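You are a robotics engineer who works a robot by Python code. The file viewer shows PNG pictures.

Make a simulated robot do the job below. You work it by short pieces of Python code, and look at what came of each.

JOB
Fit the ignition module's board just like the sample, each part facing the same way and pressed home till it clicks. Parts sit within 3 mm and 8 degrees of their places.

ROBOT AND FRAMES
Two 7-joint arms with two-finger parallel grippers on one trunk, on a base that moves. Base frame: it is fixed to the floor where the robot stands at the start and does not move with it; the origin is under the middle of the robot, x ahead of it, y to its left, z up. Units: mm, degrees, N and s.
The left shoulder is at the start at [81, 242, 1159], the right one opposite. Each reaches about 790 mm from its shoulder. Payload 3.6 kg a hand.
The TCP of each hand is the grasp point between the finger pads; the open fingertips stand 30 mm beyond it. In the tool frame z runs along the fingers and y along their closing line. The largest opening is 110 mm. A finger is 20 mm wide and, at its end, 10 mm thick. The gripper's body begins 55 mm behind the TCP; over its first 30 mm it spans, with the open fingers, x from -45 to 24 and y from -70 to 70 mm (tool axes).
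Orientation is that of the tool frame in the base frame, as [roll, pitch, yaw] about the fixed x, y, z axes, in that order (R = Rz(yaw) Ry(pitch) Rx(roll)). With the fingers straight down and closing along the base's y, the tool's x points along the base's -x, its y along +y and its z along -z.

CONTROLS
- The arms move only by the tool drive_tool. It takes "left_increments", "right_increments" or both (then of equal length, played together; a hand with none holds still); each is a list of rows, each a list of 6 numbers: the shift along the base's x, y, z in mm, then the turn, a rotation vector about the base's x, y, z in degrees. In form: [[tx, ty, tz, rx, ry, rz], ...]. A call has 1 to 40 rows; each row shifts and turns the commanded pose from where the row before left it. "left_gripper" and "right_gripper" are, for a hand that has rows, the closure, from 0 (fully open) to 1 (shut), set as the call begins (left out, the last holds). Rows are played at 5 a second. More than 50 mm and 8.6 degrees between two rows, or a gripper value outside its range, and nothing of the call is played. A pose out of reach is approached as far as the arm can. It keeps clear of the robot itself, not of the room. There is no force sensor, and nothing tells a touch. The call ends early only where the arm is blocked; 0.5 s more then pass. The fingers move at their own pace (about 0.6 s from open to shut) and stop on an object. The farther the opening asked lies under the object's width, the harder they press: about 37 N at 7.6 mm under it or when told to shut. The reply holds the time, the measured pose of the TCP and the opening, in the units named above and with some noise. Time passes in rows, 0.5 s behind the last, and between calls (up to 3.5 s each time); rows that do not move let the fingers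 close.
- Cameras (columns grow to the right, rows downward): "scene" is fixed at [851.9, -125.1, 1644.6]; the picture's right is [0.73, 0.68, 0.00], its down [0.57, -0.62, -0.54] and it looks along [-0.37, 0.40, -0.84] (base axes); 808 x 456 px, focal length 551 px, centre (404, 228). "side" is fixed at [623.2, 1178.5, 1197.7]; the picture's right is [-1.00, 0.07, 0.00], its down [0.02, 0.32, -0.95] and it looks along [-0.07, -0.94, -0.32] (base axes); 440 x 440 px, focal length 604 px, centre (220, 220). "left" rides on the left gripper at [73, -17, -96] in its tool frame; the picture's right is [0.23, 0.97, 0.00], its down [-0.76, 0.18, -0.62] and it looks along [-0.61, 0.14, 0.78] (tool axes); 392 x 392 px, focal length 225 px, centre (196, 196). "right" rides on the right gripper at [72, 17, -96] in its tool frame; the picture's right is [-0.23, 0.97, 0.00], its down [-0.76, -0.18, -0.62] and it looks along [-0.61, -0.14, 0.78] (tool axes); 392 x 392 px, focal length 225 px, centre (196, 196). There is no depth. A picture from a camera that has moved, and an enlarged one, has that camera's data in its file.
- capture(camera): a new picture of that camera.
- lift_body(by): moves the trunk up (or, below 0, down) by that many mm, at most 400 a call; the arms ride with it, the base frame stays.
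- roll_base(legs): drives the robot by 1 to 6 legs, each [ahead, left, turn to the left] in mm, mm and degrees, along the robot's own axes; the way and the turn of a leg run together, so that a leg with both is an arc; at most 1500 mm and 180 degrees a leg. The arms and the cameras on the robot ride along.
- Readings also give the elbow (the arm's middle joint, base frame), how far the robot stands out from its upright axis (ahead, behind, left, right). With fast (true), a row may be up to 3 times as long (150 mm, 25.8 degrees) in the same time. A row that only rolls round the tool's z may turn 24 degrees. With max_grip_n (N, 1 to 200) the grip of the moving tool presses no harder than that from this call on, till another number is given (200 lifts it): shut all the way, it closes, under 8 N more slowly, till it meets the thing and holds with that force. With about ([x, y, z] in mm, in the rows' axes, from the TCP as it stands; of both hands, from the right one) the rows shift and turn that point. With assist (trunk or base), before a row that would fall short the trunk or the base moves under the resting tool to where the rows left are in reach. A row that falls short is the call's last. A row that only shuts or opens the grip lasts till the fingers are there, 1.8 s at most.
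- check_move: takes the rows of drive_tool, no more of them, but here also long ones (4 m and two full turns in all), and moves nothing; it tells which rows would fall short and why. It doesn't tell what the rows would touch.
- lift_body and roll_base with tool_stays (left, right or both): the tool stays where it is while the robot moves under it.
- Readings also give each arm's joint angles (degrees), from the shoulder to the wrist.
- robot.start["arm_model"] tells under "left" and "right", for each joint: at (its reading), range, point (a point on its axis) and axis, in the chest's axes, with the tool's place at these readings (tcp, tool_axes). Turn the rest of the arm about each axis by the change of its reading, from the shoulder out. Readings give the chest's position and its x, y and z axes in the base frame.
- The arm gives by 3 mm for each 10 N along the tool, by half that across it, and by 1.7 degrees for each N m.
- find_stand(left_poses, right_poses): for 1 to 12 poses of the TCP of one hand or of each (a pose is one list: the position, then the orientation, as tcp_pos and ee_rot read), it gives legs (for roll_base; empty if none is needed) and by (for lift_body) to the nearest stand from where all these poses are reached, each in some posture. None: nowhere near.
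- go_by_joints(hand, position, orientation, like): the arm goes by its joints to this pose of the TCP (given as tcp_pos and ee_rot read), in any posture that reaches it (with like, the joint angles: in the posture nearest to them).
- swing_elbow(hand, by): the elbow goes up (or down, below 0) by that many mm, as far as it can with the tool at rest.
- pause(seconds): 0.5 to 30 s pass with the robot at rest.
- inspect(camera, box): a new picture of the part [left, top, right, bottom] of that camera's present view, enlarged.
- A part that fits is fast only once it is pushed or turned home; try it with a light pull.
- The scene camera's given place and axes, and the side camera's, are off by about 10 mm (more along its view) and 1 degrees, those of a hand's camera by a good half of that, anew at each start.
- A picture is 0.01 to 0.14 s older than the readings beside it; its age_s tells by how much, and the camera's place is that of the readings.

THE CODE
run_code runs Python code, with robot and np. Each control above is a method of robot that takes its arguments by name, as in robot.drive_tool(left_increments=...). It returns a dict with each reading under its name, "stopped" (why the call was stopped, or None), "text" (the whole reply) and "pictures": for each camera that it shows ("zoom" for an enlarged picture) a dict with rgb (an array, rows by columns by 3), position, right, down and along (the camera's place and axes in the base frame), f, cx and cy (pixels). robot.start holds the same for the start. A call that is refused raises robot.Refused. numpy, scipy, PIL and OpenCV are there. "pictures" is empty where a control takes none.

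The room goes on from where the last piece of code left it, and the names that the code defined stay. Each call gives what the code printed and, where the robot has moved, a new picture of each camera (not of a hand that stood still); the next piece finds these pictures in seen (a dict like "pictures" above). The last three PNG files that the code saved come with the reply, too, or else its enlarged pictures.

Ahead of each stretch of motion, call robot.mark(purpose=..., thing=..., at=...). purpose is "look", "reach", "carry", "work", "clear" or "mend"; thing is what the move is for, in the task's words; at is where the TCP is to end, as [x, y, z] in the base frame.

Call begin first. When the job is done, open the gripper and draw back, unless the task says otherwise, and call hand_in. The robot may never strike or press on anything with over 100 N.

Request:
begin()

```text
The code runs in /workdir/runs/start0.
t: 0.0
left_tcp_pos: [374.3, 296.4, 1131.9]
left_ee_rot: [180.0, 0.0, -179.8]
left_finger_gap: 109.8
left_joint angles: [131.4, 67.0, -92.9, 122.6, 163.9, -132.8, 107.5]
left_elbow: [207.6, 520.5, 1236.6]
right_tcp_pos: [410.1, -37.8, 1115.5]
right_ee_rot: [-179.9, 0.1, -180.0]
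right_finger_gap: 109.8
right_joint angles: [129.3, 20.0, -96.2, 104.7, -95.6, 105.8, -130.9]
right_elbow: [345.8, -320.4, 1305.6]
trunk travel left (down, up): [-275.0, 488.0]
robot x, y, heading: [-0.6, -0.1, 0.1]
stands out: [469.0, 270.0, 583.0, 377.0]
chest position: [62.0, 1.1, 1162.0]
chest axes: [[0.9853, 0.0, -0.1709], [0.0, 1.0, -0.0001], [0.1709, 0.0001, 0.9853]]
at 0 s; pictures: scene, right, left, side
```

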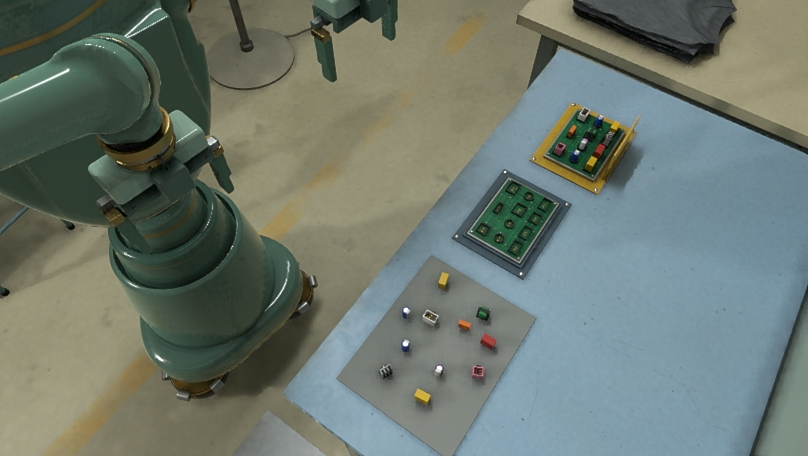

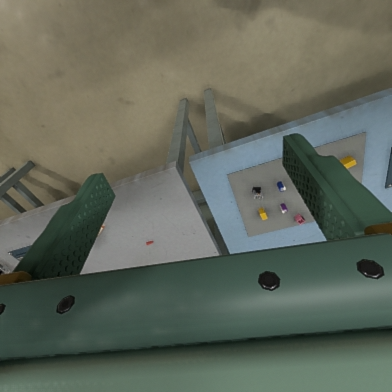

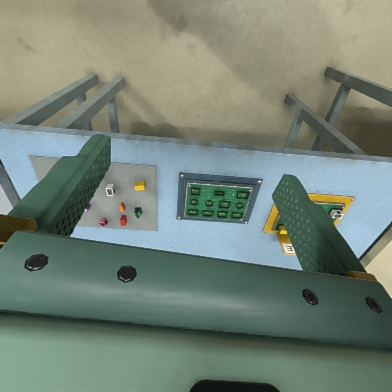

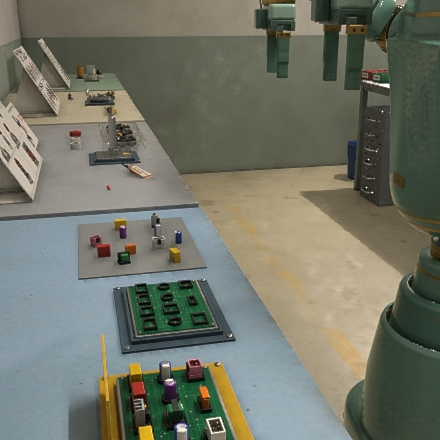

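```python
from PIL import Image
import os
def save(p,name):
    Image.fromarray(np.asarray(p['rgb']).astype(np.uint8)).save(name)
def meta(p):
    return {k:(np.round(v,4).tolist() if k!='rgb' else np.asarray(v).shape) for k,v in p.items()}
Z={}
for n,b in [('sample',[525,90,645,200]),('board',[450,165,575,285]),('mat',[360,260,520,420])]:
    r=robot.inspect(camera='scene',box=b)
    Z[n]=r['pictures']['zoom']; save(Z[n],n+'.png'); print(meta(Z[n]))
print(robot.start.keys())
print(robot.start['arm_model'])
for k,p in robot.start['pictures'].items(): print(k,meta(p))
```

```text
{'position': [851.9, -125.1, 1644.6], 'right': [0.735, 0.6781, 0.0], 'down': [0.5709, -0.6188, -0.5396], 'along': [-0.3659, 0.3966, -0.8419], 'f': 2282.7, 'cx': -346.3, 'cy': 572.1, 'age_s': 0.052, 'rgb': (456, 808, 3)}
{'position': [851.9, -125.1, 1644.6], 'right': [0.735, 0.6781, 0.0], 'down': [0.5709, -0.6188, -0.5396], 'along': [-0.3659, 0.3966, -0.8419], 'f': 2092.4, 'cx': -8.3, 'cy': 239.4, 'age_s': 0.052, 'rgb': (456, 808, 3)}
{'position': [851.9, -125.1, 1644.6], 'right': [0.735, 0.6781, 0.0], 'down': [0.5709, -0.6188, -0.5396], 'along': [-0.3659, 0.3966, -0.8419], 'f': 1569.3, 'cx': 301.4, 'cy': -91.2, 'age_s': 0.052, 'rgb': (456, 808, 3)}
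dict_keys(['stopped', 'text', 't', 'left_tcp_pos', 'left_ee_rot', 'left_finger_gap', 'left_joint angles', 'left_elbow', 'right_tcp_pos', 'right_ee_rot', 'right_finger_gap', 'right_joint angles', 'right_elbow', 'trunk travel left (down, up)', 'robot x, y, heading', 'stands out', 'chest position', 'chest axes', 'pictures', 'arm_model'])
{'left': {'at': [131.37, 67.03, -92.85, 122.59, 163.86, -132.78, 107.5], 'range': [[-66.0, 170.0], [-23.0, 147.0], [-147.0, 147.0], [2.0, 144.0], [-164.0, 164.0], [-164.0, 164.0], [-172.0, 172.0]], 'point': [[19.4, 173.5, 0.2], [19.4, 241.6, 0.2], [46.7, 327.7, 24.4], [131.7, 517.4, 97.4], [191.9, 458.0, 144.2], [280.2, 296.5, 211.2], [289.7, 296.5, 157.0]], 'axis': [[0.0, -1.0, -0.0001], [-0.6614, -0.0001, 0.7501], [-0.2927, -0.9207, -0.2582], [0.6262, 0.0195, -0.7794], [-0.4513, 0.8243, -0.3419], [-0.8996, 0.2599, 0.351], [-0.1715, 0.0004, 0.9852]], 'slides': [False, False, False, False, False, False, False], 'tcp': [312.8, 296.5, 24.0], 'tool_axes': [[-0.9852, -0.0009, -0.1715], [-0.0008, 1.0, -0.0005], [0.1715, -0.0004, -0.9852]]}, 'right': {'at': [129.32, 19.97, -96.16, 104.68, -95.62, 105.81, -130.94], 'range': [[-66.0, 170.0], [-23.0, 147.0], [-147.0, 147.0], [2.0, 144.0], [-164.0, 164.0], [-164.0, 164.0], [-172.0, 172.0]], 'point': [[19.4, -173.8, 0.2], [19.4, -241.9, 0.2], [87.4, -273.8, 55.9], [255.8, -321.2, 189.9], [291.2, -232.6, 205.6], [317.8, -38.6, 201.1], [327.2, -38.6, 146.9]], 'axis': [[0.0, -1.0, -0.0001], [0.634, 0.0001, -0.7733], [0.7269, -0.3415, 0.5958], [-0.602, 0.1007, 0.7921], [0.1356, 0.9905, -0.0229], [-0.5592, 0.5676, -0.6043], [0.1706, 0.0003, -0.9853]], 'slides': [False, False, False, False, False, False, False], 'tcp': [350.2, -38.6, 13.9], 'tool_axes': [[-0.9853, -0.0001, -0.1706], [-0.0001, 1.0, 0.0003],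 [0.1706, 0.0003, -0.9853]]}}
scene {'position': [851.9, -125.1, 1644.6], 'right': [0.735, 0.6781, 0.0], 'down': [0.5709, -0.6188, -0.5396], 'along': [-0.3659, 0.3966, -0.8419], 'f': 550.6, 'cx': 404.0, 'cy': 228.0, 'age_s': 0.052, 'rgb': (456, 808, 3)}
right {'position': [336.0, -22.5, 1212.0], 'right': [0.2268, 0.974, -0.0009], 'down': [0.7623, -0.177, 0.6226], 'along': [0.6062, -0.1418, -0.7826], 'f': 225.1, 'cx': 196.0, 'cy': 196.0, 'age_s': 0.029, 'rgb': (392, 392, 3)}
left {'position': [301.3, 279.7, 1227.2], 'right': [-0.2284, 0.9735, -0.0014], 'down': [0.7619, 0.1797, 0.6222], 'along': [0.606, 0.141, -0.7828], 'f': 225.1, 'cx': 196.0, 'cy': 196.0, 'age_s': 0.028, 'rgb': (392, 392, 3)}
side {'position': [623.2, 1178.5, 1197.7], 'right': [-0.9973, 0.0741, 0.0], 'down': [0.024, 0.3235, -0.9459], 'along': [-0.0701, -0.9433, -0.3244], 'f': 604.4, 'cx': 220.0, 'cy': 220.0, 'age_s': 0.057, 'rgb': (440, 440, 3)}
at 0 s; pictures: sample.png, board.png, mat.png
```

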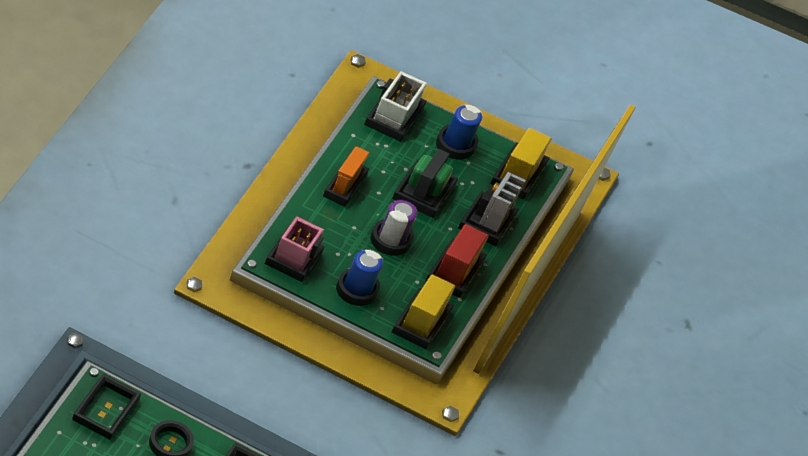

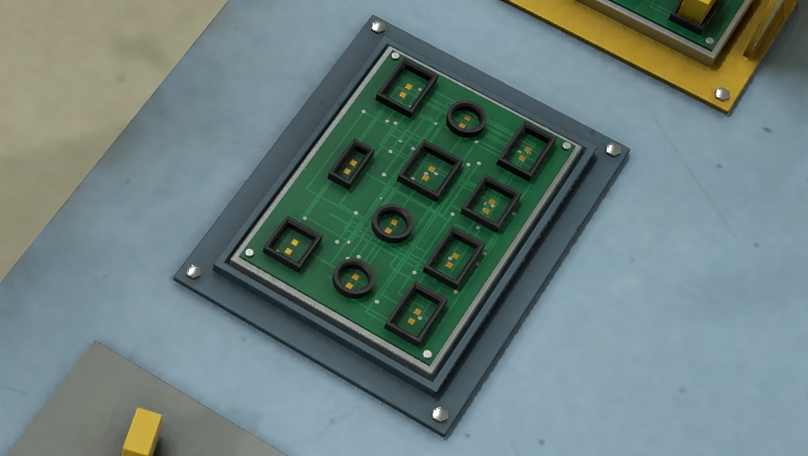

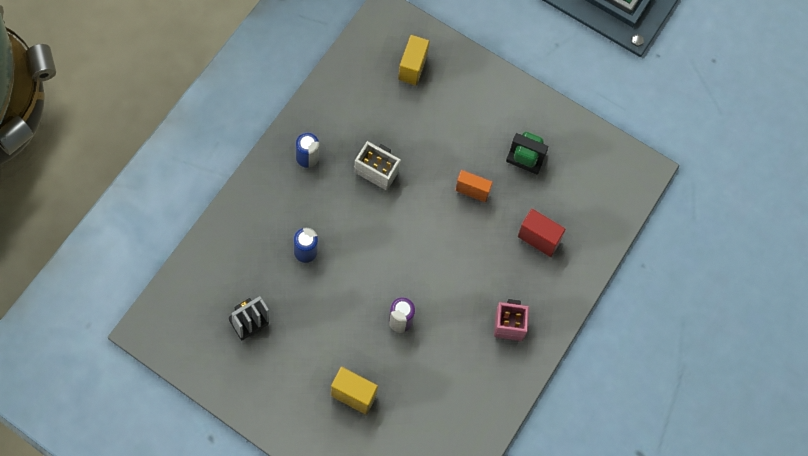

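```python
def zoom(cam,b,name=None):
    r=robot.inspect(camera=cam,box=b); p=r['pictures']['zoom']
    if name: Z[name]=p; save(p,name+'.png')
    return p
zoom('scene',[545,103,635,153],'s1')
zoom('scene',[540,135,630,185],'s2')
zoom('side',[105,345,245,440],'s3')
for n in ['s1','s2','s3']: print(meta(Z[n]))
```

```text
{'position': [851.9, -125.1, 1644.6], 'right': [0.735, 0.6781, 0.0], 'down': [0.5709, -0.6188, -0.5396], 'along': [-0.3659, 0.3966, -0.8419], 'f': 4943.5, 'cx': -1265.9, 'cy': 1125.8, 'age_s': 0.052, 'rgb': (456, 808, 3)}
{'position': [851.9, -125.1, 1644.6], 'right': [0.735, 0.6781, 0.0], 'down': [0.5709, -0.6188, -0.5396], 'along': [-0.3659, 0.3966, -0.8419], 'f': 4943.5, 'cx': -1221.0, 'cy': 838.5, 'age_s': 0.052, 'rgb': (456, 808, 3)}
{'position': [623.2, 1178.5, 1197.7], 'right': [-0.9973, 0.0741, 0.0], 'down': [0.024, 0.3235, -0.9459], 'along': [-0.0701, -0.9433, -0.3244], 'f': 1899.7, 'cx': 361.4, 'cy': -251.4, 'age_s': 0.057, 'rgb': (440, 440, 3)}
at 0 s; pictures: s1.png, s2.png, s3.png
```

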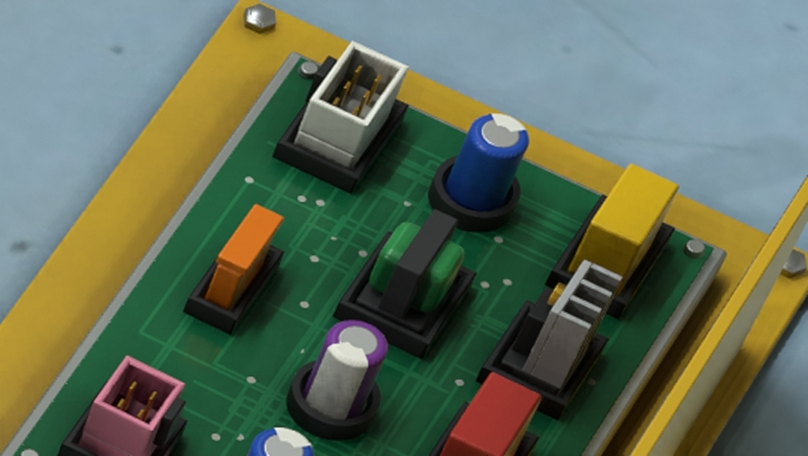

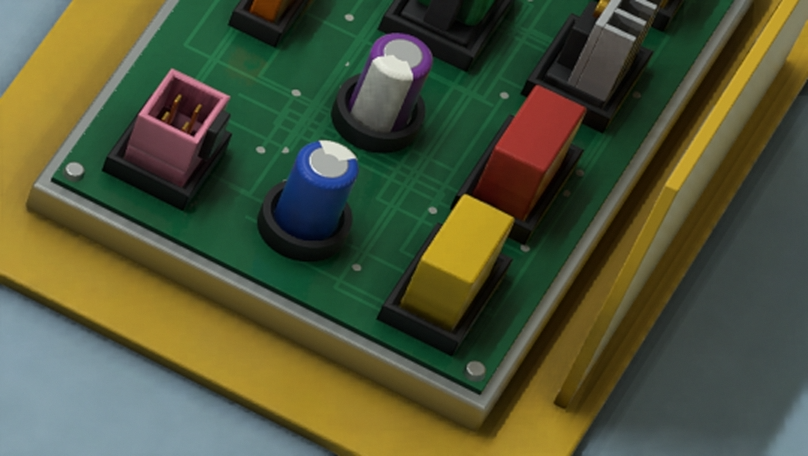

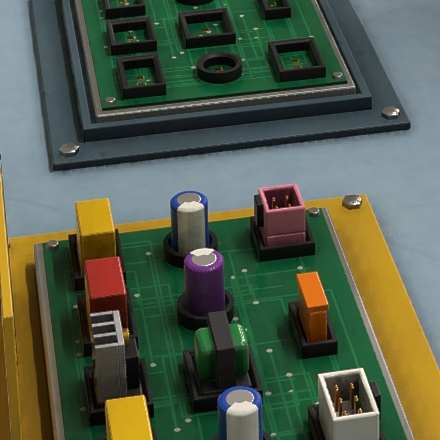

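```python
zoom('side',[80,195,200,290],'m3')
zoom('side',[110,260,240,360],'b3')
zoom('left',[255,170,375,270],'s4')
for n in ['m3','b3','s4']: print(meta(Z[n]))
```

```text
{'position': [623.2, 1178.5, 1197.7], 'right': [-0.9973, 0.0741, 0.0], 'down': [0.024, 0.3235, -0.9459], 'along': [-0.0701, -0.9433, -0.3244], 'f': 2216.3, 'cx': 513.3, 'cy': 137.5, 'age_s': 0.057, 'rgb': (440, 440, 3)}
{'position': [623.2, 1178.5, 1197.7], 'right': [-0.9973, 0.0741, 0.0], 'down': [0.024, 0.3235, -0.9459], 'along': [-0.0701, -0.9433, -0.3244], 'f': 2045.8, 'cx': 372.3, 'cy': -84.6, 'age_s': 0.057, 'rgb': (440, 440, 3)}
{'position': [301.3, 279.7, 1227.2], 'right': [-0.2284, 0.9735, -0.0014], 'down': [0.7619, 0.1797, 0.6222], 'along': [0.606, 0.141, -0.7828], 'f': 735.5, 'cx': -192.7, 'cy': 117.6, 'age_s': 0.028, 'rgb': (392, 392, 3)}
at 0 s; pictures: m3.png, b3.png, s4.png
```

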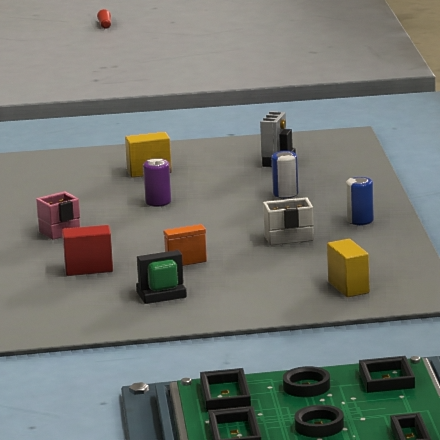

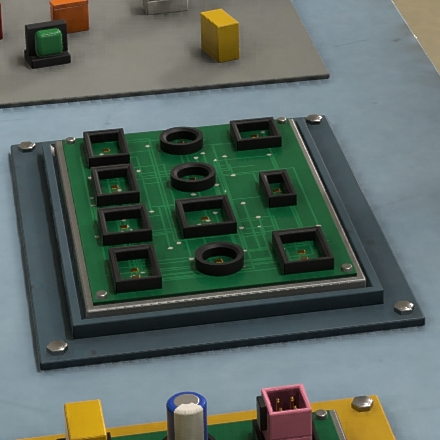

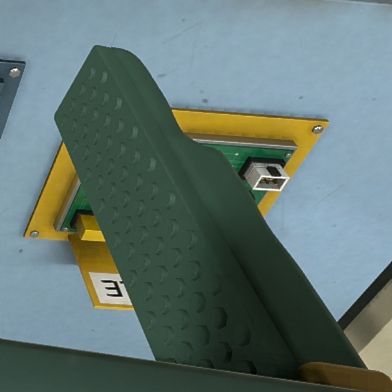

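```python
zoom('scene',[385,265,505,333],'m1')
zoom('scene',[385,305,505,373],'m2')
zoom('scene',[372,345,492,413],'m4')
for n in ['m1','m2','m4']: print(meta(Z[n]))
```

```text
{'position': [851.9, -125.1, 1644.6], 'right': [0.735, 0.6781, 0.0], 'down': [0.5709, -0.6188, -0.5396], 'along': [-0.3659, 0.3966, -0.8419], 'f': 3692.5, 'cx': 129.1, 'cy': -248.1, 'age_s': 0.052, 'rgb': (456, 808, 3)}
{'position': [851.9, -125.1, 1644.6], 'right': [0.735, 0.6781, 0.0], 'down': [0.5709, -0.6188, -0.5396], 'along': [-0.3659, 0.3966, -0.8419], 'f': 3692.5, 'cx': 129.1, 'cy': -516.4, 'age_s': 0.052, 'rgb': (456, 808, 3)}
{'position': [851.9, -125.1, 1644.6], 'right': [0.735, 0.6781, 0.0], 'down': [0.5709, -0.6188, -0.5396], 'along': [-0.3659, 0.3966, -0.8419], 'f': 3692.5, 'cx': 216.2, 'cy': -784.6, 'age_s': 0.052, 'rgb': (456, 808, 3)}
at 0 s; pictures: m1.png, m2.png, m4.png
```

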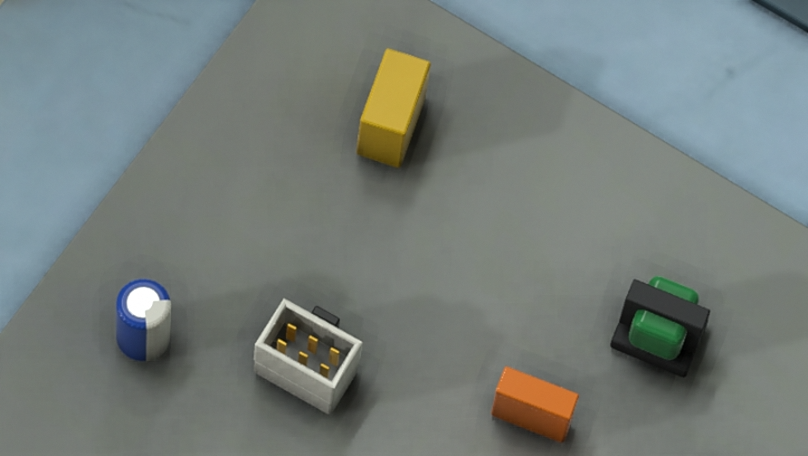

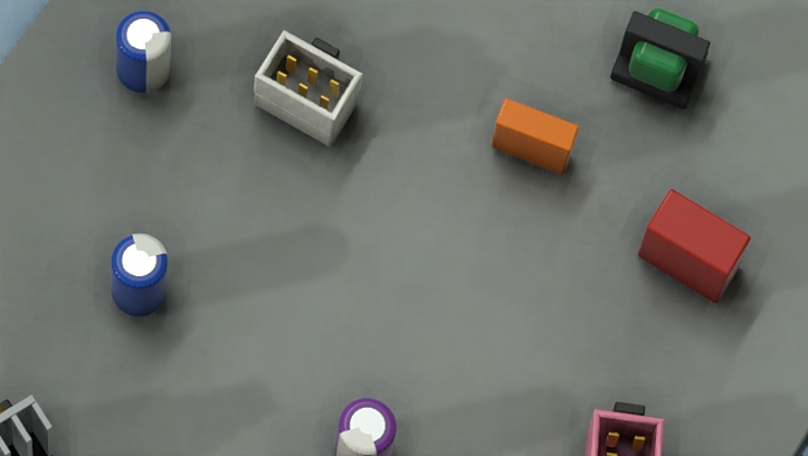

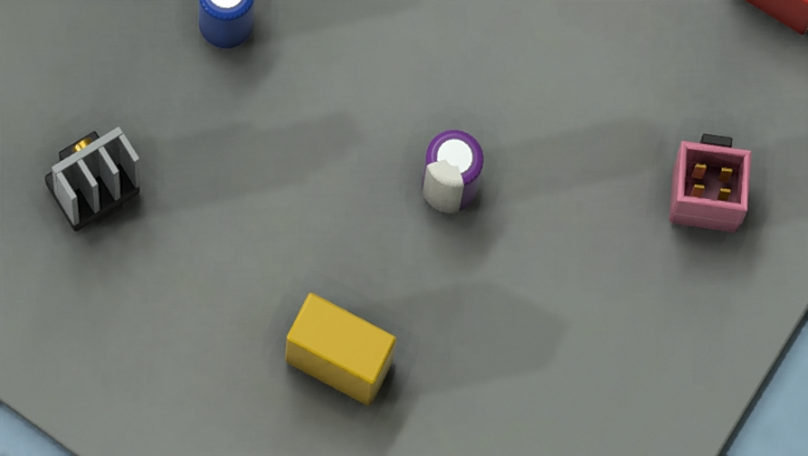

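```python
zoom('scene',[460,165,580,233],'b1')
zoom('scene',[448,215,568,283],'b2')
zoom('left',[170,160,270,230],'b4')
for n in ['b1','b2','b4']: print(meta(Z[n]))
```

```text
{'position': [851.9, -125.1, 1644.6], 'right': [0.735, 0.6781, 0.0], 'down': [0.5709, -0.6188, -0.5396], 'along': [-0.3659, 0.3966, -0.8419], 'f': 3692.5, 'cx': -373.9, 'cy': 422.5, 'age_s': 0.052, 'rgb': (456, 808, 3)}
{'position': [851.9, -125.1, 1644.6], 'right': [0.735, 0.6781, 0.0], 'down': [0.5709, -0.6188, -0.5396], 'along': [-0.3659, 0.3966, -0.8419], 'f': 3692.5, 'cx': -293.4, 'cy': 87.2, 'age_s': 0.052, 'rgb': (456, 808, 3)}
{'position': [301.3, 279.7, 1227.2], 'right': [-0.2284, 0.9735, -0.0014], 'down': [0.7619, 0.1797, 0.6222], 'along': [0.606, 0.141, -0.7828], 'f': 882.6, 'cx': 101.9, 'cy': 199.9, 'age_s': 0.028, 'rgb': (392, 392, 3)}
at 0 s; pictures: b1.png, b2.png, b4.png
```

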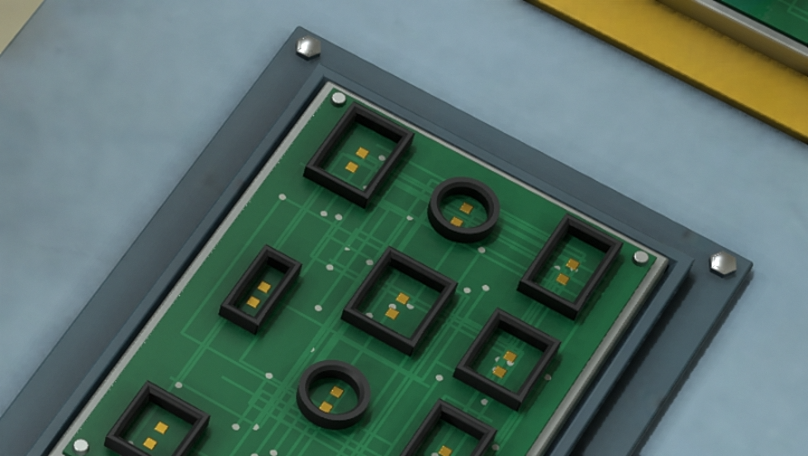

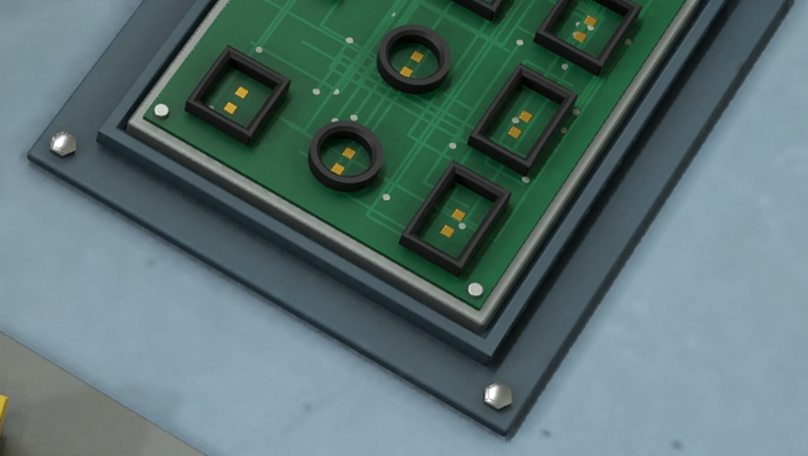

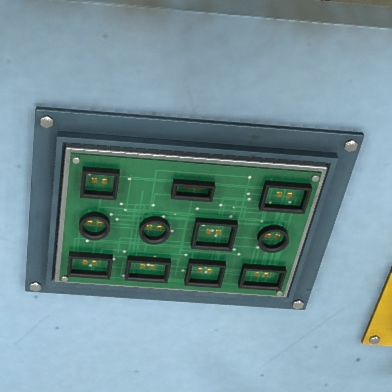

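```python
from scipy.spatial.transform import Rotation as Rot
from scipy.optimize import least_squares
import cv2
np.set_printoptions(precision=2,suppress=True,linewidth=160)
def camR(p):
    M=np.array([p['right'],p['down'],p['along']],float).T
    u,s,vt=np.linalg.svd(M); return u@vt
def ray(p,uv):
    d=camR(p)@np.array([(uv[0]-p['cx'])/p['f'],(uv[1]-p['cy'])/p['f'],1]); return np.array(p['position'],float),d/np.linalg.norm(d)
def proj(p,X):
    X=np.asarray(X,float); q=(X-np.array(p['position']))@camR(p)
    return np.stack([p['cx']+p['f']*q[...,0]/q[...,2],p['cy']+p['f']*q[...,1]/q[...,2]],-1)
def tri(obs):
    A=np.zeros((3,3));b=np.zeros(3);rs=[]
    for p,uv in obs:
        o,d=ray(p,uv);M=np.eye(3)-np.outer(d,d);A+=M;b+=M@o;rs.append((o,M))
    X=np.linalg.solve(A,b); return X,[round(float(np.linalg.norm(M@(X-o))),1) for o,M in rs]
def onz(p,uv,z):
    o,d=ray(p,uv); return o+d*(z-o[2])/d[2]
OB={'B1':[('b1',(308,46)),('b3',(404,306)),('b4',(351,146))],
'B2':[('b1',(723,263)),('b3',(57,346)),('b4',(299,304))],
'B3':[('b2',(63,143)),('b3',(314,118)),('b4',(47,122))],
'B4':[('b2',(498,395)),('b3',(27,145)),('b4',(35,287))],
'P1':[('b1',(338,98)),('b3',(347,267)),('b4',(315,179))],
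'P2':[('b1',(641,257)),('b3',(102,294)),('b4',(281,290))],
'P3':[('b2',(161,109)),('b3',(281,119)),('b4',(76,160))],
'P4':[('b2',(475,289)),('b3',(71,139)),('b4',(65,278))],
'blueA':[('m1',(143,301)),('m3',(360,180))],
'blueB':[('m2',(139,260)),('m3',(285,154))],
'purple':[('m4',(455,155)),('m3',(157,162))],
'S3':[('sample',(194,284)),('s3',(352,200))],
'Sblue':[('s2',(329,160)),('s3',(189,198))],
'Spurple':[('s2',(402,51)),('s3',(203,256))],
}
for k,o in OB.items(): print(k,*tri([(Z[n],uv) for n,uv in o]))
```

```text
B1 [553.99 491.15 807.48] [8.9, 7.1, 4.3]
B2 [683.66 509.81 806.21] [8.5, 6.9, 4.6]
B3 [578.68 316.1  807.23] [8.9, 8.4, 4.0]
B4 [708.34 334.13 806.25] [8.8, 8.2, 4.9]
P1 [574.82 475.46 816.62] [8.9, 7.1, 4.3]
P2 [667.52 489.16 815.01] [8.3, 7.0, 4.5]
P3 [594.3  336.71 816.61] [9.1, 8.5, 4.1]
P4 [687.37 349.94 815.65] [8.7, 8.0, 4.5]
blueA [613.98 147.75 825.57] [8.8, 8.8]
blueB [651.72 105.5  825.02] [8.8, 8.8]
purple [715.76 112.85 824.33] [8.8, 8.8]
S3 [574.05 560.52 808.38] [7.1, 7.1]
Sblue [634.03 603.58 838.44] [6.5, 6.5]
Spurple [628.92 639.66 839.03] [6.6, 6.6]
at 0 s; pictures: none, as the robot has not moved
```

```python
zoom('left',[50,115,150,215],'f1')
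zoom('left',[255,160,355,260],'f2')
zoom('side',[250,0,380,100],'f3')
for n in ['f1','f2','f3']: print(meta(Z[n]))
r=robot.capture(camera='left'); print(r.keys()); print(r['text'])
for i in range(5):
    r=robot.capture(camera='left'); print(meta(r['pictures']['left']))
```

```text
{'position': [301.3, 279.7, 1227.2], 'right': [-0.2284, 0.9735, -0.0014], 'down': [0.7619, 0.1797, 0.6222], 'along': [0.606, 0.141, -0.7828], 'f': 882.6, 'cx': 572.3, 'cy': 317.5, 'age_s': 0.028, 'rgb': (392, 392, 3)}
{'position': [301.3, 279.7, 1227.2], 'right': [-0.2284, 0.9735, -0.0014], 'down': [0.7619, 0.1797, 0.6222], 'along': [0.606, 0.141, -0.7828], 'f': 882.6, 'cx': -231.3, 'cy': 141.1, 'age_s': 0.028, 'rgb': (392, 392, 3)}
{'position': [623.2, 1178.5, 1197.7], 'right': [-0.9973, 0.0741, 0.0], 'down': [0.024, 0.3235, -0.9459], 'along': [-0.0701, -0.9433, -0.3244], 'f': 2045.8, 'cx': -101.5, 'cy': 744.6, 'age_s': 0.057, 'rgb': (440, 440, 3)}
dict_keys(['stopped', 'text', 'taken', 'pictures'])
taken
{'position': [301.3, 279.7, 1227.2], 'right': [-0.2284, 0.9735, -0.0014], 'down': [0.7619, 0.1797, 0.6222], 'along': [0.606, 0.141, -0.7828], 'f': 225.1, 'cx': 196.0, 'cy': 196.0, 'age_s': 0.028, 'rgb': (392, 392, 3)}
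{'position': [301.3, 279.7, 1227.2], 'right': [-0.2284, 0.9735, -0.0014], 'down': [0.7619, 0.1797, 0.6222], 'along': [0.606, 0.141, -0.7828], 'f': 225.1, 'cx': 196.0, 'cy': 196.0, 'age_s': 0.028, 'rgb': (392, 392, 3)}
{'position': [301.3, 279.7, 1227.2], 'right': [-0.2284, 0.9735, -0.0014], 'down': [0.7619, 0.1797, 0.6222], 'along': [0.606, 0.141, -0.7828], 'f': 225.1, 'cx': 196.0, 'cy': 196.0, 'age_s': 0.028, 'rgb': (392, 392, 3)}
{'position': [301.3, 279.7, 1227.2], 'right': [-0.2284, 0.9735, -0.0014], 'down': [0.7619, 0.1797, 0.6222], 'along': [0.606, 0.141, -0.7828], 'f': 225.1, 'cx': 196.0, 'cy': 196.0, 'age_s': 0.028, 'rgb': (392, 392, 3)}
{'position': [301.3, 279.7, 1227.2], 'right': [-0.2284, 0.9735, -0.0014], 'down': [0.7619, 0.1797, 0.6222], 'along': [0.606, 0.141, -0.7828], 'f': 225.1, 'cx': 196.0, 'cy': 196.0, 'age_s': 0.028, 'rgb': (392, 392, 3)}
at 0 s; pictures: f1.png, f2.png, f3.png
```

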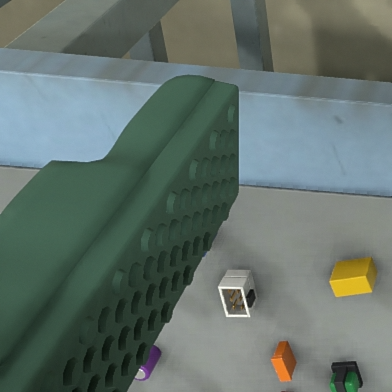

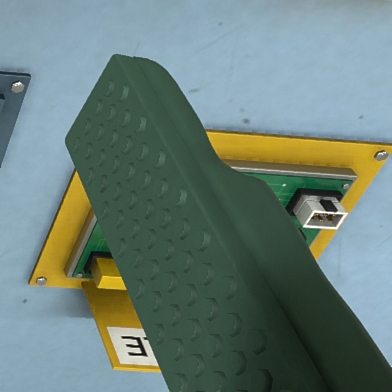

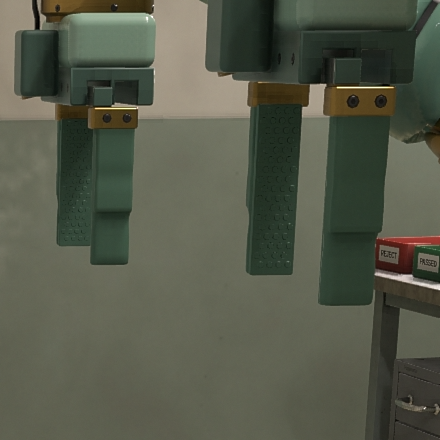

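```python
zoom('scene',[290,0,430,90],'f4')
zoom('scene',[90,110,260,230],'f5')
zoom('right',[220,130,392,260],'r1')
for n in ['f4','f5','r1']: print(meta(Z[n]))
```

```text
{'position': [851.9, -125.1, 1644.6], 'right': [0.735, 0.6781, 0.0], 'down': [0.5709, -0.6188, -0.5396], 'along': [-0.3659, 0.3966, -0.8419], 'f': 2789.9, 'cx': 626.9, 'cy': 1155.2, 'age_s': 0.052, 'rgb': (456, 808, 3)}
{'position': [851.9, -125.1, 1644.6], 'right': [0.735, 0.6781, 0.0], 'down': [0.5709, -0.6188, -0.5396], 'along': [-0.3659, 0.3966, -0.8419], 'f': 2092.4, 'cx': 1274.2, 'cy': 448.4, 'age_s': 0.052, 'rgb': (456, 808, 3)}
{'position': [336.0, -22.5, 1212.0], 'right': [0.2268, 0.974, -0.0009], 'down': [0.7623, -0.177, 0.6226], 'along': [0.6062, -0.1418, -0.7826], 'f': 513.1, 'cx': -54.7, 'cy': 198.3, 'age_s': 0.029, 'rgb': (392, 392, 3)}
at 0 s; pictures: f4.png, f5.png, r1.png
```

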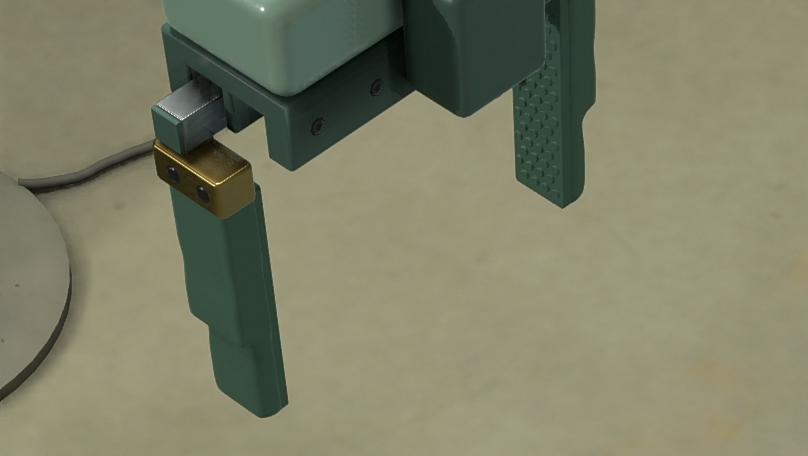

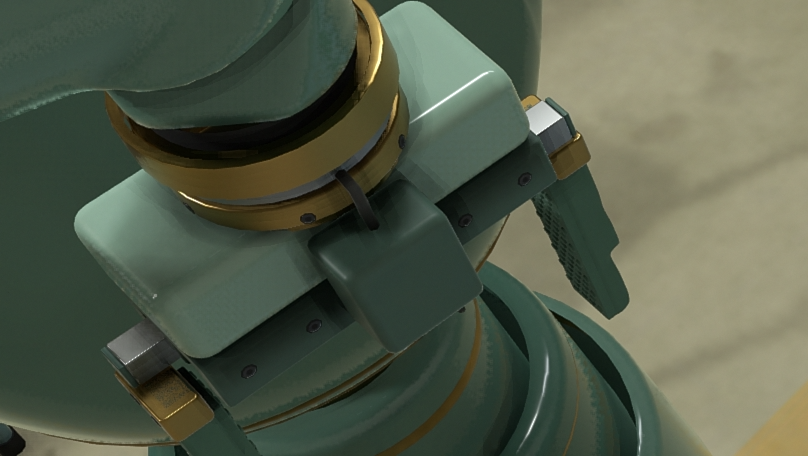

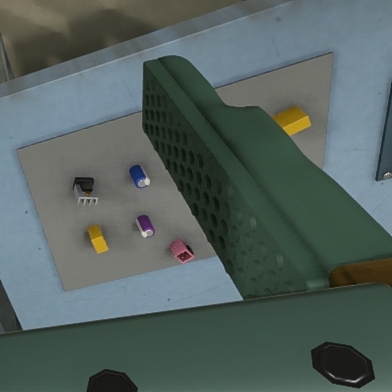

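```python
S0=robot.start
def pose(r,h='left'):
    return np.array(r[h+'_tcp_pos'],float),Rot.from_euler('xyz',r[h+'_ee_rot'],degrees=True).as_matrix()
CAM={n:'scene' for n in ['sample','board','mat','s1','s2','m1','m2','m4','b1','b2','f4','f5']}
CAM.update({n:'side' for n in ['s3','m3','b3','f3']}); CAM.update({n:'left' for n in ['s4','b4','f1','f2']}); CAM['r1']='right'
pl,Rl=pose(S0);pr,Rr=pose(S0,'right')
FIX=[('f1',(238,85),pl+Rl@[10,-54.9,30]),('f1',(239,190),pl+Rl@[-10,-54.9,30]),('f2',(113,54),pl+Rl@[10,54.9,30]),('f2',(65,140),pl+Rl@[-10,54.9,30]),
('f4',(516,178),pl+Rl@[10,54.9,30]),('f4',(563,208),pl+Rl@[-10,54.9,30]),('f4',(288,404),pl+Rl@[-10,-54.9,30]),('f5',(612,319),pr+Rr@[-10,54.9,30]),
('f3',(247,274),pl+Rl@[-10,-54.9,30]),('f3',(293,274),pl+Rl@[10,-54.9,30]),('f3',(57,245),pr+Rr@[-10,-54.9,30]),
('r1',(144,63),pr+Rr@[10,54.9,30]),('r1',(143,131),pr+Rr@[-10,54.9,30])]
for n,uv,X in FIX: print(n,uv,proj(Z[n],X))
OB['blueA']+= [('r1',(140,181))] if False else []
OB['blueB'].append(('r1',(143,182)));OB['purple'].append(('r1',(148,232)))
OB['S1']=[('sample',(358,61)),('f2',(381,155))];OB['S4']=[('sample',(450,413)),('f2',(41,281))];OB['B1'].append(('f2',(17,87)))
def corr(p,d):
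    R=camR(p);q=dict(p);q['position']=np.array(p['position'])+R@d[:3];R2=R@Rot.from_rotvec(np.radians(d[3:])).as_matrix()
    q['right'],q['down'],q['along']=R2.T;return q
names=list(OB);cams=['scene','side','left','right']
X0=np.array([tri([(Z[n],uv) for n,uv in OB[k]])[0] for k in names])
def res(x):
    D={c:x[6*i:6*i+6] for i,c in enumerate(cams)};X=x[24:].reshape(-1,3);out=[]
    C={n:corr(Z[n],D[CAM[n]]) for n in CAM}
    for k,Xk in zip(names,X):
        for n,uv in OB[k]: out+=list((proj(C[n],Xk)-uv)/1.0)
    for n,uv,Xf in FIX: out+=list((proj(C[n],Xf)-uv)/2.5)
    for c in cams:
        s=1 if c in('scene','side') else .55
        out+=list(D[c]/(s*np.array([7,7,12,.7,.7,.7])))
    zz=dict(zip(names,X[:,2]))
    for g in (['B1','B2','B3','B4'],['P1','P2','P3','P4'],['S1','S3','S4'],['blueA','blueB']):
        m=np.mean([zz[k] for k in g]); out+=[(zz[k]-m)/.1 for k in g]
    return np.array(out)
s=least_squares(res,np.r_[np.zeros(24),X0.ravel()])
print(s.cost,len(s.fun)); sd=np.sqrt(np.diag(np.linalg.inv(s.jac.T@s.jac)))
D={c:s.x[6*i:6*i+6] for i,c in enumerate(cams)}
for i,c in enumerate(cams): print(c,D[c],sd[6*i:6*i+6])
LM=dict(zip(names,s.x[24:].reshape(-1,3)))
for i,k in enumerate(names): print(k,LM[k],sd[24+3*i:27+3*i])
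print(s.fun)
```

```text
f1 (238, 85) [225.45  70.32]
f1 (239, 190) [227.1  185.32]
f2 (113, 54) [103.68  37.  ]
f2 (65, 140) [ 52.94 129.97]
f4 (516, 178) [506.74 206.17]
f4 (563, 208) [556.03 236.54]
f4 (288, 404) [284.44 430.55]
f5 (612, 319) [599.45 348.52]
f3 (247, 274) [268.77 265.39]
f3 (293, 274) [311.91 265.05]
f3 (57, 245) [ 75.77 236.97]
r1 (144, 63) [151.43  55.18]
r1 (143, 131) [150.28 121.39]
25.31119632850115 149
scene [-0.95 -1.53 -9.7  -0.81  0.05 -0.31] [3.14 2.09 2.46 0.15 0.22 0.12]
side [ 2.51 -3.32 -1.01  0.06  0.29  0.31] [2.31 2.64 3.73 0.13 0.13 0.12]
left [-2.68 -2.53 -0.57 -0.26  0.3  -0.1 ] [0.59 0.42 0.51 0.13 0.19 0.12]
right [ 2.3  -1.66  2.4   0.37  0.24 -0.27] [1.65 1.29 3.95 0.23 0.18 0.35]
B1 [554.23 487.35 805.67] [0.98 1.63 1.38]
B2 [684.76 505.84 805.66] [1.25 1.89 1.39]
B3 [579.16 311.63 805.66] [0.92 1.17 1.38]
B4 [709.64 329.89 805.67] [1.22 1.38 1.39]
P1 [574.98 471.72 814.99] [1.   1.6  1.35]
P2 [668.74 485.14 814.95] [1.19 1.79 1.35]
P3 [594.68 332.54 815.01] [0.94 1.22 1.35]
P4 [688.49 345.69 814.99] [1.16 1.38 1.35]
blueA [614.37 138.3  824.62] [0.99 0.96 1.35]
blueB [652.54  95.7  824.62] [1.09 0.98 1.35]
purple [717.22 102.72 824.91] [1.26 1.04 1.47]
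S3 [575.09 552.6  805.49] [1.11 1.93 1.47]
Sblue [635.67 595.28 836.35] [1.2  2.13 1.38]
Spurple [630.46 631.48 836.62] [1.24 2.25 1.4 ]
S1 [550.72 727.87 805.49] [1.3  2.79 1.48]
S4 [705.46 570.82 805.5 ] [1.42 2.22 1.48]
[ 0.07  0.32 -0.64 -0.39  0.09 -0.72  0.89 -0.52  0.08 -0.24  0.21  0.09 -0.64  0.44  0.28 -0.3  -0.12 -0.21 -0.61 -0.41 -0.15  0.04 -0.22  0.25  0.13 -0.1
  0.22  0.03 -0.57 -0.45  0.43 -1.38 -0.56 -0.73  0.06  0.2  -0.93  2.63  0.41  0.55  0.82  0.36  0.02 -0.45 -0.07 -0.08 -0.02  0.55 -0.39  0.18  0.08  0.07
  0.21 -0.06 -0.   -0.25 -0.36  0.08 -0.73 -0.02 -0.13  0.16 -0.13 -0.12  0.88 -0.36 -0.07 -0.15 -0.11 -0.05 -0.19 -0.14 -0.38  0.08  0.39  0.28  0.73 -0.16
 -0.27  0.32  0.37  0.43 -0.06  0.37  0.43 -0.08  0.68 -0.76  0.27  2.61  0.19 -1.85 -1.33  0.23 -1.12 -0.07 -0.39  0.22  1.62 -1.14 -0.95  0.97  1.05  0.04
 -0.15 -0.18  0.56 -0.18 -0.    0.34  0.05 -0.18 -0.14 -0.22 -0.81 -1.15  0.08 -0.44  0.36 -0.47 -0.08  0.09  0.41  0.44 -0.69 -0.66 -0.09 -0.67  0.77 -0.25
  0.6  -0.43  0.36  0.97  0.62 -0.7   0.06 -0.06 -0.07  0.08  0.02 -0.32  0.21  0.08 -0.02 -0.03  0.04  0.   -0.  ]
at 0 s; pictures: none, as the robot has not moved
```

```python
def C(n): return corr(Z[n],D[CAM[n]])
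def zoomc(cam,X,half,name=None):
    "zoom about a 3D point; half in px of the plain view"
    p=corr(robot.capture(camera=cam)['pictures'][cam],D[cam]); u,v=proj(p,X); H,W=np.asarray(p['rgb']).shape[:2]
    hw=half*W/H
    b=[max(0,u-hw),max(0,v-half),min(W,u+hw),min(H,v+half)]
    q=robot.inspect(camera=cam,box=[int(round(x)) for x in b])['pictures']['zoom']
    if name: Z[name]=q;CAM[name]=cam
    return corr(q,D[cam])
def ax(a):
    a=np.radians(a);return np.array([np.cos(a),np.sin(a),0]),np.array([-np.sin(a),np.cos(a),0])
def rect(p,c,a,hu,hv,s=6):
    "top view at height c[2]; image right = u, image up = v"
    eu,ev=ax(a);U,V=np.meshgrid(np.arange(-hu*s,hu*s+1)/s,-np.arange(-hv*s,hv*s+1)/s)
    X=np.asarray(c,float)+U[...,None]*eu+V[...,None]*ev;m=proj(p,X).astype(np.float32)-0.5
    return cv2.remap(np.asarray(p['rgb']).astype(np.uint8),m[...,0],m[...,1],cv2.INTER_CUBIC)
def grid(im,s,step=5,col=(255,255,0)):
    im=im.copy();H,W=im.shape[:2];cx,cy=W//2,H//2
    for i in range(-(cx//(s*step)),cx//(s*step)+1):
        for j in range(-(cy//(s*step)),cy//(s*step)+1):
            cv2.circle(im,(cx+i*s*step,cy+j*s*step),1 if (i or j) else 3,col,-1)
    return im
def put(im,name): Image.fromarray(im).save(name+'.png')
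print(tri([(C('b1'),(413,131)),(C('b3'),(284,262))]),tri([(C('b1'),(355,103)),(C('b3'),(334,257))]))
BC=np.mean([LM[k] for k in['P1','P2','P3','P4']],0);d=LM['P2']-LM['P1']+LM['P4']-LM['P3'];e=LM['P1']-LM['P3']+LM['P2']-LM['P4']
print(BC,np.degrees(np.arctan2(d[1],d[0])),np.degrees(np.arctan2(e[1],e[0]))-90,np.linalg.norm(d)/2,np.linalg.norm(e)/2)
BA_=8.05
pb=zoomc('scene',BC,48,'bb')
put(grid(rect(pb,[BC[0],BC[1],819.5],BA_,55,80,6),6,10),'o1')
SP={'P1':('s1',(309,69)),'P2':('s1',(694,247)),'P3':('s2',(74,170)),'P4':('s2',(476,369))}
SPX={k:onz(C(n),uv,814.9) for k,(n,uv) in SP.items()};print(SPX)
print(tri([(C('s2'),(74,170)),(C('s3'),(314,211))]),tri([(C('s2'),(476,369)),(C('s3'),(52,243))]))
SC=np.mean(list(SPX.values()),0);e=SPX['P1']-SPX['P3']+SPX['P2']-SPX['P4'];SA=np.degrees(np.arctan2(e[1],e[0]))-90;print(SC,SA)
ps=zoomc('scene',SC+[0,0,10],45,'ss')
put(grid(rect(ps,[SC[0],SC[1],836.4],SA,55,80,6),6,10),'o2')
```

```text
(array([598.98, 473.73, 819.28]), [0.3, 0.3]) (array([580.22, 470.9 , 818.77]), [0.5, 0.5])
[631.72 408.77 814.99] 8.057287958641208 8.059287783344544 94.7212886697385 140.70449659383053
{'P1': array([571.3 , 713.16, 814.9 ]), 'P2': array([664.95, 726.4 , 814.9 ]), 'P3': array([590.86, 573.81, 814.9 ]), 'P4': array([684.88, 587.31, 814.9 ])}
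(array([590.74, 573.79, 814.94]), [0.1, 0.1]) (array([684.98, 586.93, 815.35]), [0.0, 0.0])
[628.   650.17 814.9 ] 8.070810661634596
at 0 s; pictures: o1.png, o2.png
```

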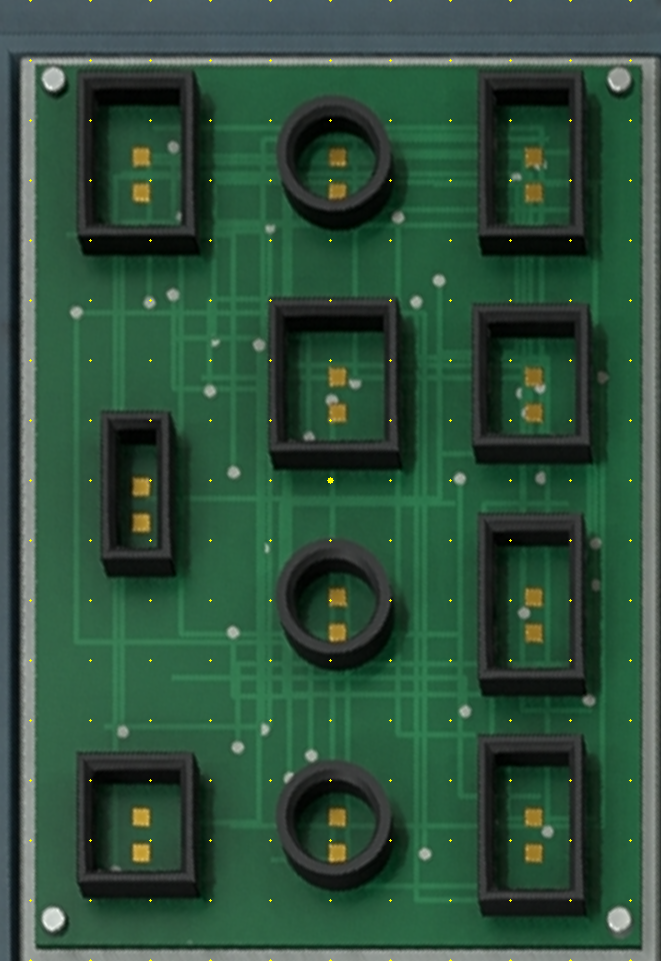

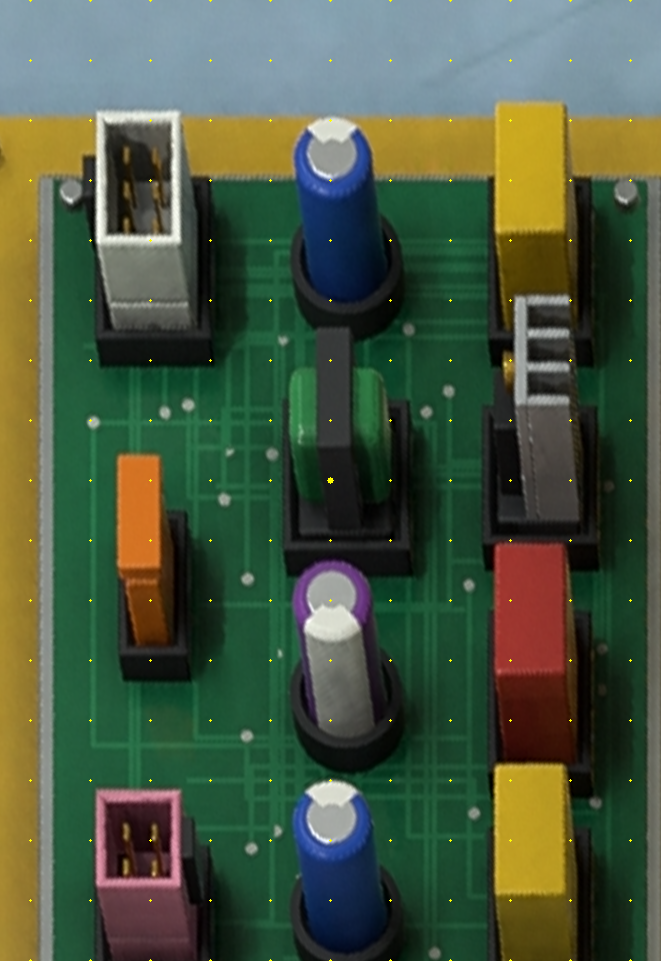

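```python
def big(p,name,k=2):
    im=np.asarray(p['rgb']).astype(np.uint8); put(cv2.resize(im,None,fx=k,fy=k,interpolation=cv2.INTER_CUBIC),name)
zoom('side',[85,212,145,272],'m5');CAM['m5']='side'
zoom('side',[135,208,195,268],'m6');CAM['m6']='side'
os.remove('m5.png');os.remove('m6.png')
big(Z['m5'],'m5x');big(Z['m6'],'m6x')
```

```text
at 0 s; pictures: m5x.png, m6x.png
```

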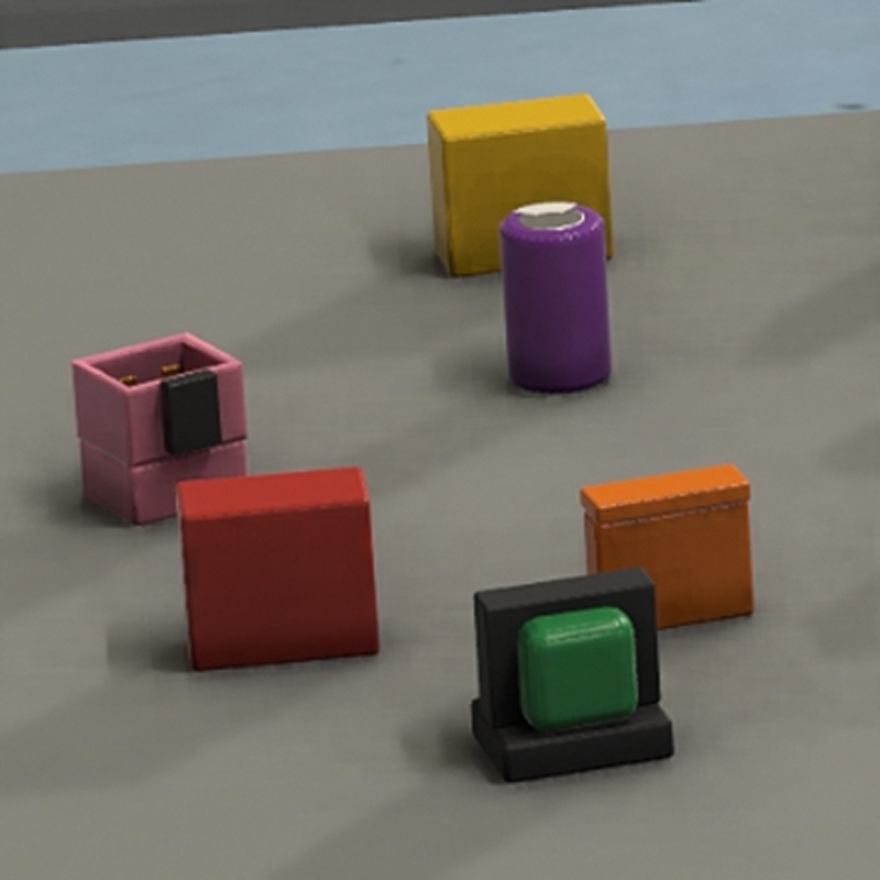

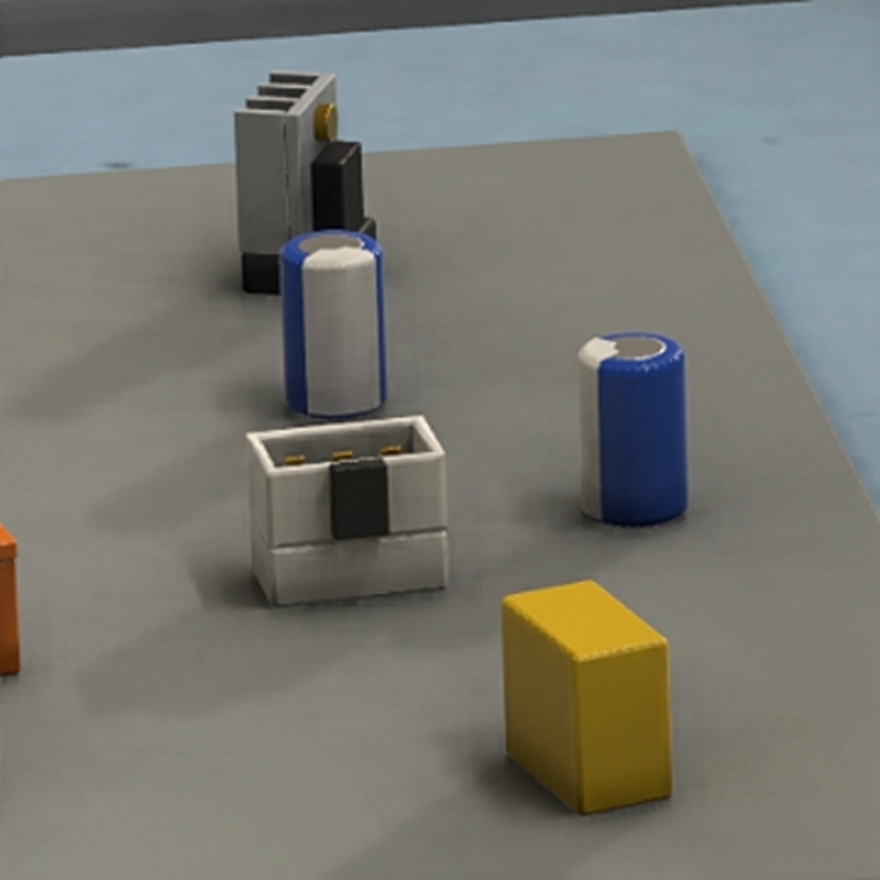

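```python
PK={
'yellowA':dict(a=22,sc=('m1',[(387,48),(431,61),(403,134),(360,121)],[(398,167),(358,154)]),sd=('m6',[(501,598),(593,579),(669,641),(577,657)],[(582,814),(671,797),(507,753)]),W=12,L=22),
'white':dict(a=-82,sc=('m1',[(285,299),(363,343),(333,389),(255,344)],[(331,412),(256,370)]),sd=('m6',[(247,432),(423,416),(446,454),(269,471)],[(274,603),(448,586)]),W=14,L=22),
'orange':dict(a=112,sc=('m1',[(506,367),(578,394),(570,421),(496,392)],[(563,441),(493,414)]),sd=('m5',[(581,488),(737,464),(750,483),(594,505)],[(753,614)]),W=7,L=20),
'red':dict(a=98,sc=('m2',[(672,189),(750,236),(727,274),(649,227)],[(717,302),(639,256)]),sd=('m5',[(177,481),(361,466),(371,502),(183,517)],[(193,669),(379,653)]),W=12,L=22),
'yellowB':dict(a=102,sc=('m4',[(310,293),(396,337),(373,381),(287,337)],[(369,404),(286,360)]),sd=('m5',[(427,112),(590,93),(606,120),(443,138)],[(452,276),(612,257)]),W=12,L=22),
'pink':dict(a=126,sc=('m4',[(681,141),(750,150),(747,209),(677,199)],[(736,232),(671,222)]),sd=('m5',[(72,360),(188,333),(243,363),(127,390)],[(134,523),(84,494)]),W=14,L=16),
'trafo':dict(a=-70,sc=('m1',[(635,281),(710,310),(703,329),(628,299)],[]),sd=('m5',[(475,593),(647,567),(654,585),(482,610)],[]),W=6,L=20),
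'sink':dict(a=-12,sc=('m4',[(53,167),(121,127),(139,155),(72,196)],[]),sd=('m6',[(234,110),(300,112),(336,73),(270,71)],[]),W=9,L=18),
}
def corners(x,y,a,W,L,z):
    eu,ev=ax(a);return np.array([np.array([x,y,z])+eu*i*W/2+ev*j*L/2 for i,j in[(1,1),(-1,1),(-1,-1),(1,-1)]])
PT={}
for k,d in PK.items():
    p1=C(d['sc'][0]);p2=C(d['sd'][0]);c0=tri([(p1,np.mean(d['sc'][1],0)),(p2,np.mean(d['sd'][1],0)/2)])[0]
    def rs(q):
        T=corners(q[0],q[1],q[2],q[3],q[4],q[5]);B=corners(q[0],q[1],q[2],q[3],q[4],q[6]);o=[]
        for p,(n,t,b),sc,off in((p1,d['sc'],1,q[7]*np.array([1,0])),(p2,d['sd'],2,0)):
            for pts,M in((t,T),(b,B)):
                P=proj(p,M)+off
                for uv in pts:
                    e=P-np.array(uv)/sc;o+=list(e[np.argmin((e**2).sum(1))])
        return np.r_[o,(q[6]-801)/5,q[7]/2]
    s=least_squares(rs,[c0[0],c0[1],d['a'],d['W'],d['L'],c0[2],801,0]);q=s.x
    print(k,q,'h',round(q[5]-q[6],1),'rms',round(np.sqrt(np.mean(s.fun**2)),2))
    PT[k]=dict(x=q[0],y=q[1],a=q[2],W=q[3],L=q[4],zt=q[5])
ims=[]
for k in['blueA','blueB','purple']:
    p=zoomc('scene',LM[k],20);ims.append(grid(rect(p,LM[k],0,12,12,14),14,2,(255,0,0)))
put(np.hstack(ims),'o1')
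```

```text
yellowA [621.47 224.04  23.03  11.3   21.6  822.39 803.    -0.56] h 19.4 rms 0.64
white [649.9  158.97 -78.75  13.69  21.64 820.53 803.52   0.5 ] h 17.0 rms 0.86
orange [698.19 187.2  109.32   5.93  18.82 819.91 801.59   0.58] h 18.3 rms 2.09
red [743.95 191.5   99.56  11.3   21.29 822.51 803.23  -0.52] h 19.3 rms 0.65
yellowB [725.64  55.32 105.28  11.11  21.4  822.42 803.05  -1.91] h 19.4 rms 0.51
pink [763.17 141.08 124.82  13.68  15.76 820.8  803.35  -1.5 ] h 17.4 rms 0.67
trafo [707.54 225.25 -71.56   5.19  19.67 822.4  801.     0.56] h 21.4 rms 0.92
sink [659.44  45.31 -14.74   8.38  17.73 828.69 801.    -1.12] h 27.7 rms 0.96
at 0 s; pictures: o1.png
```

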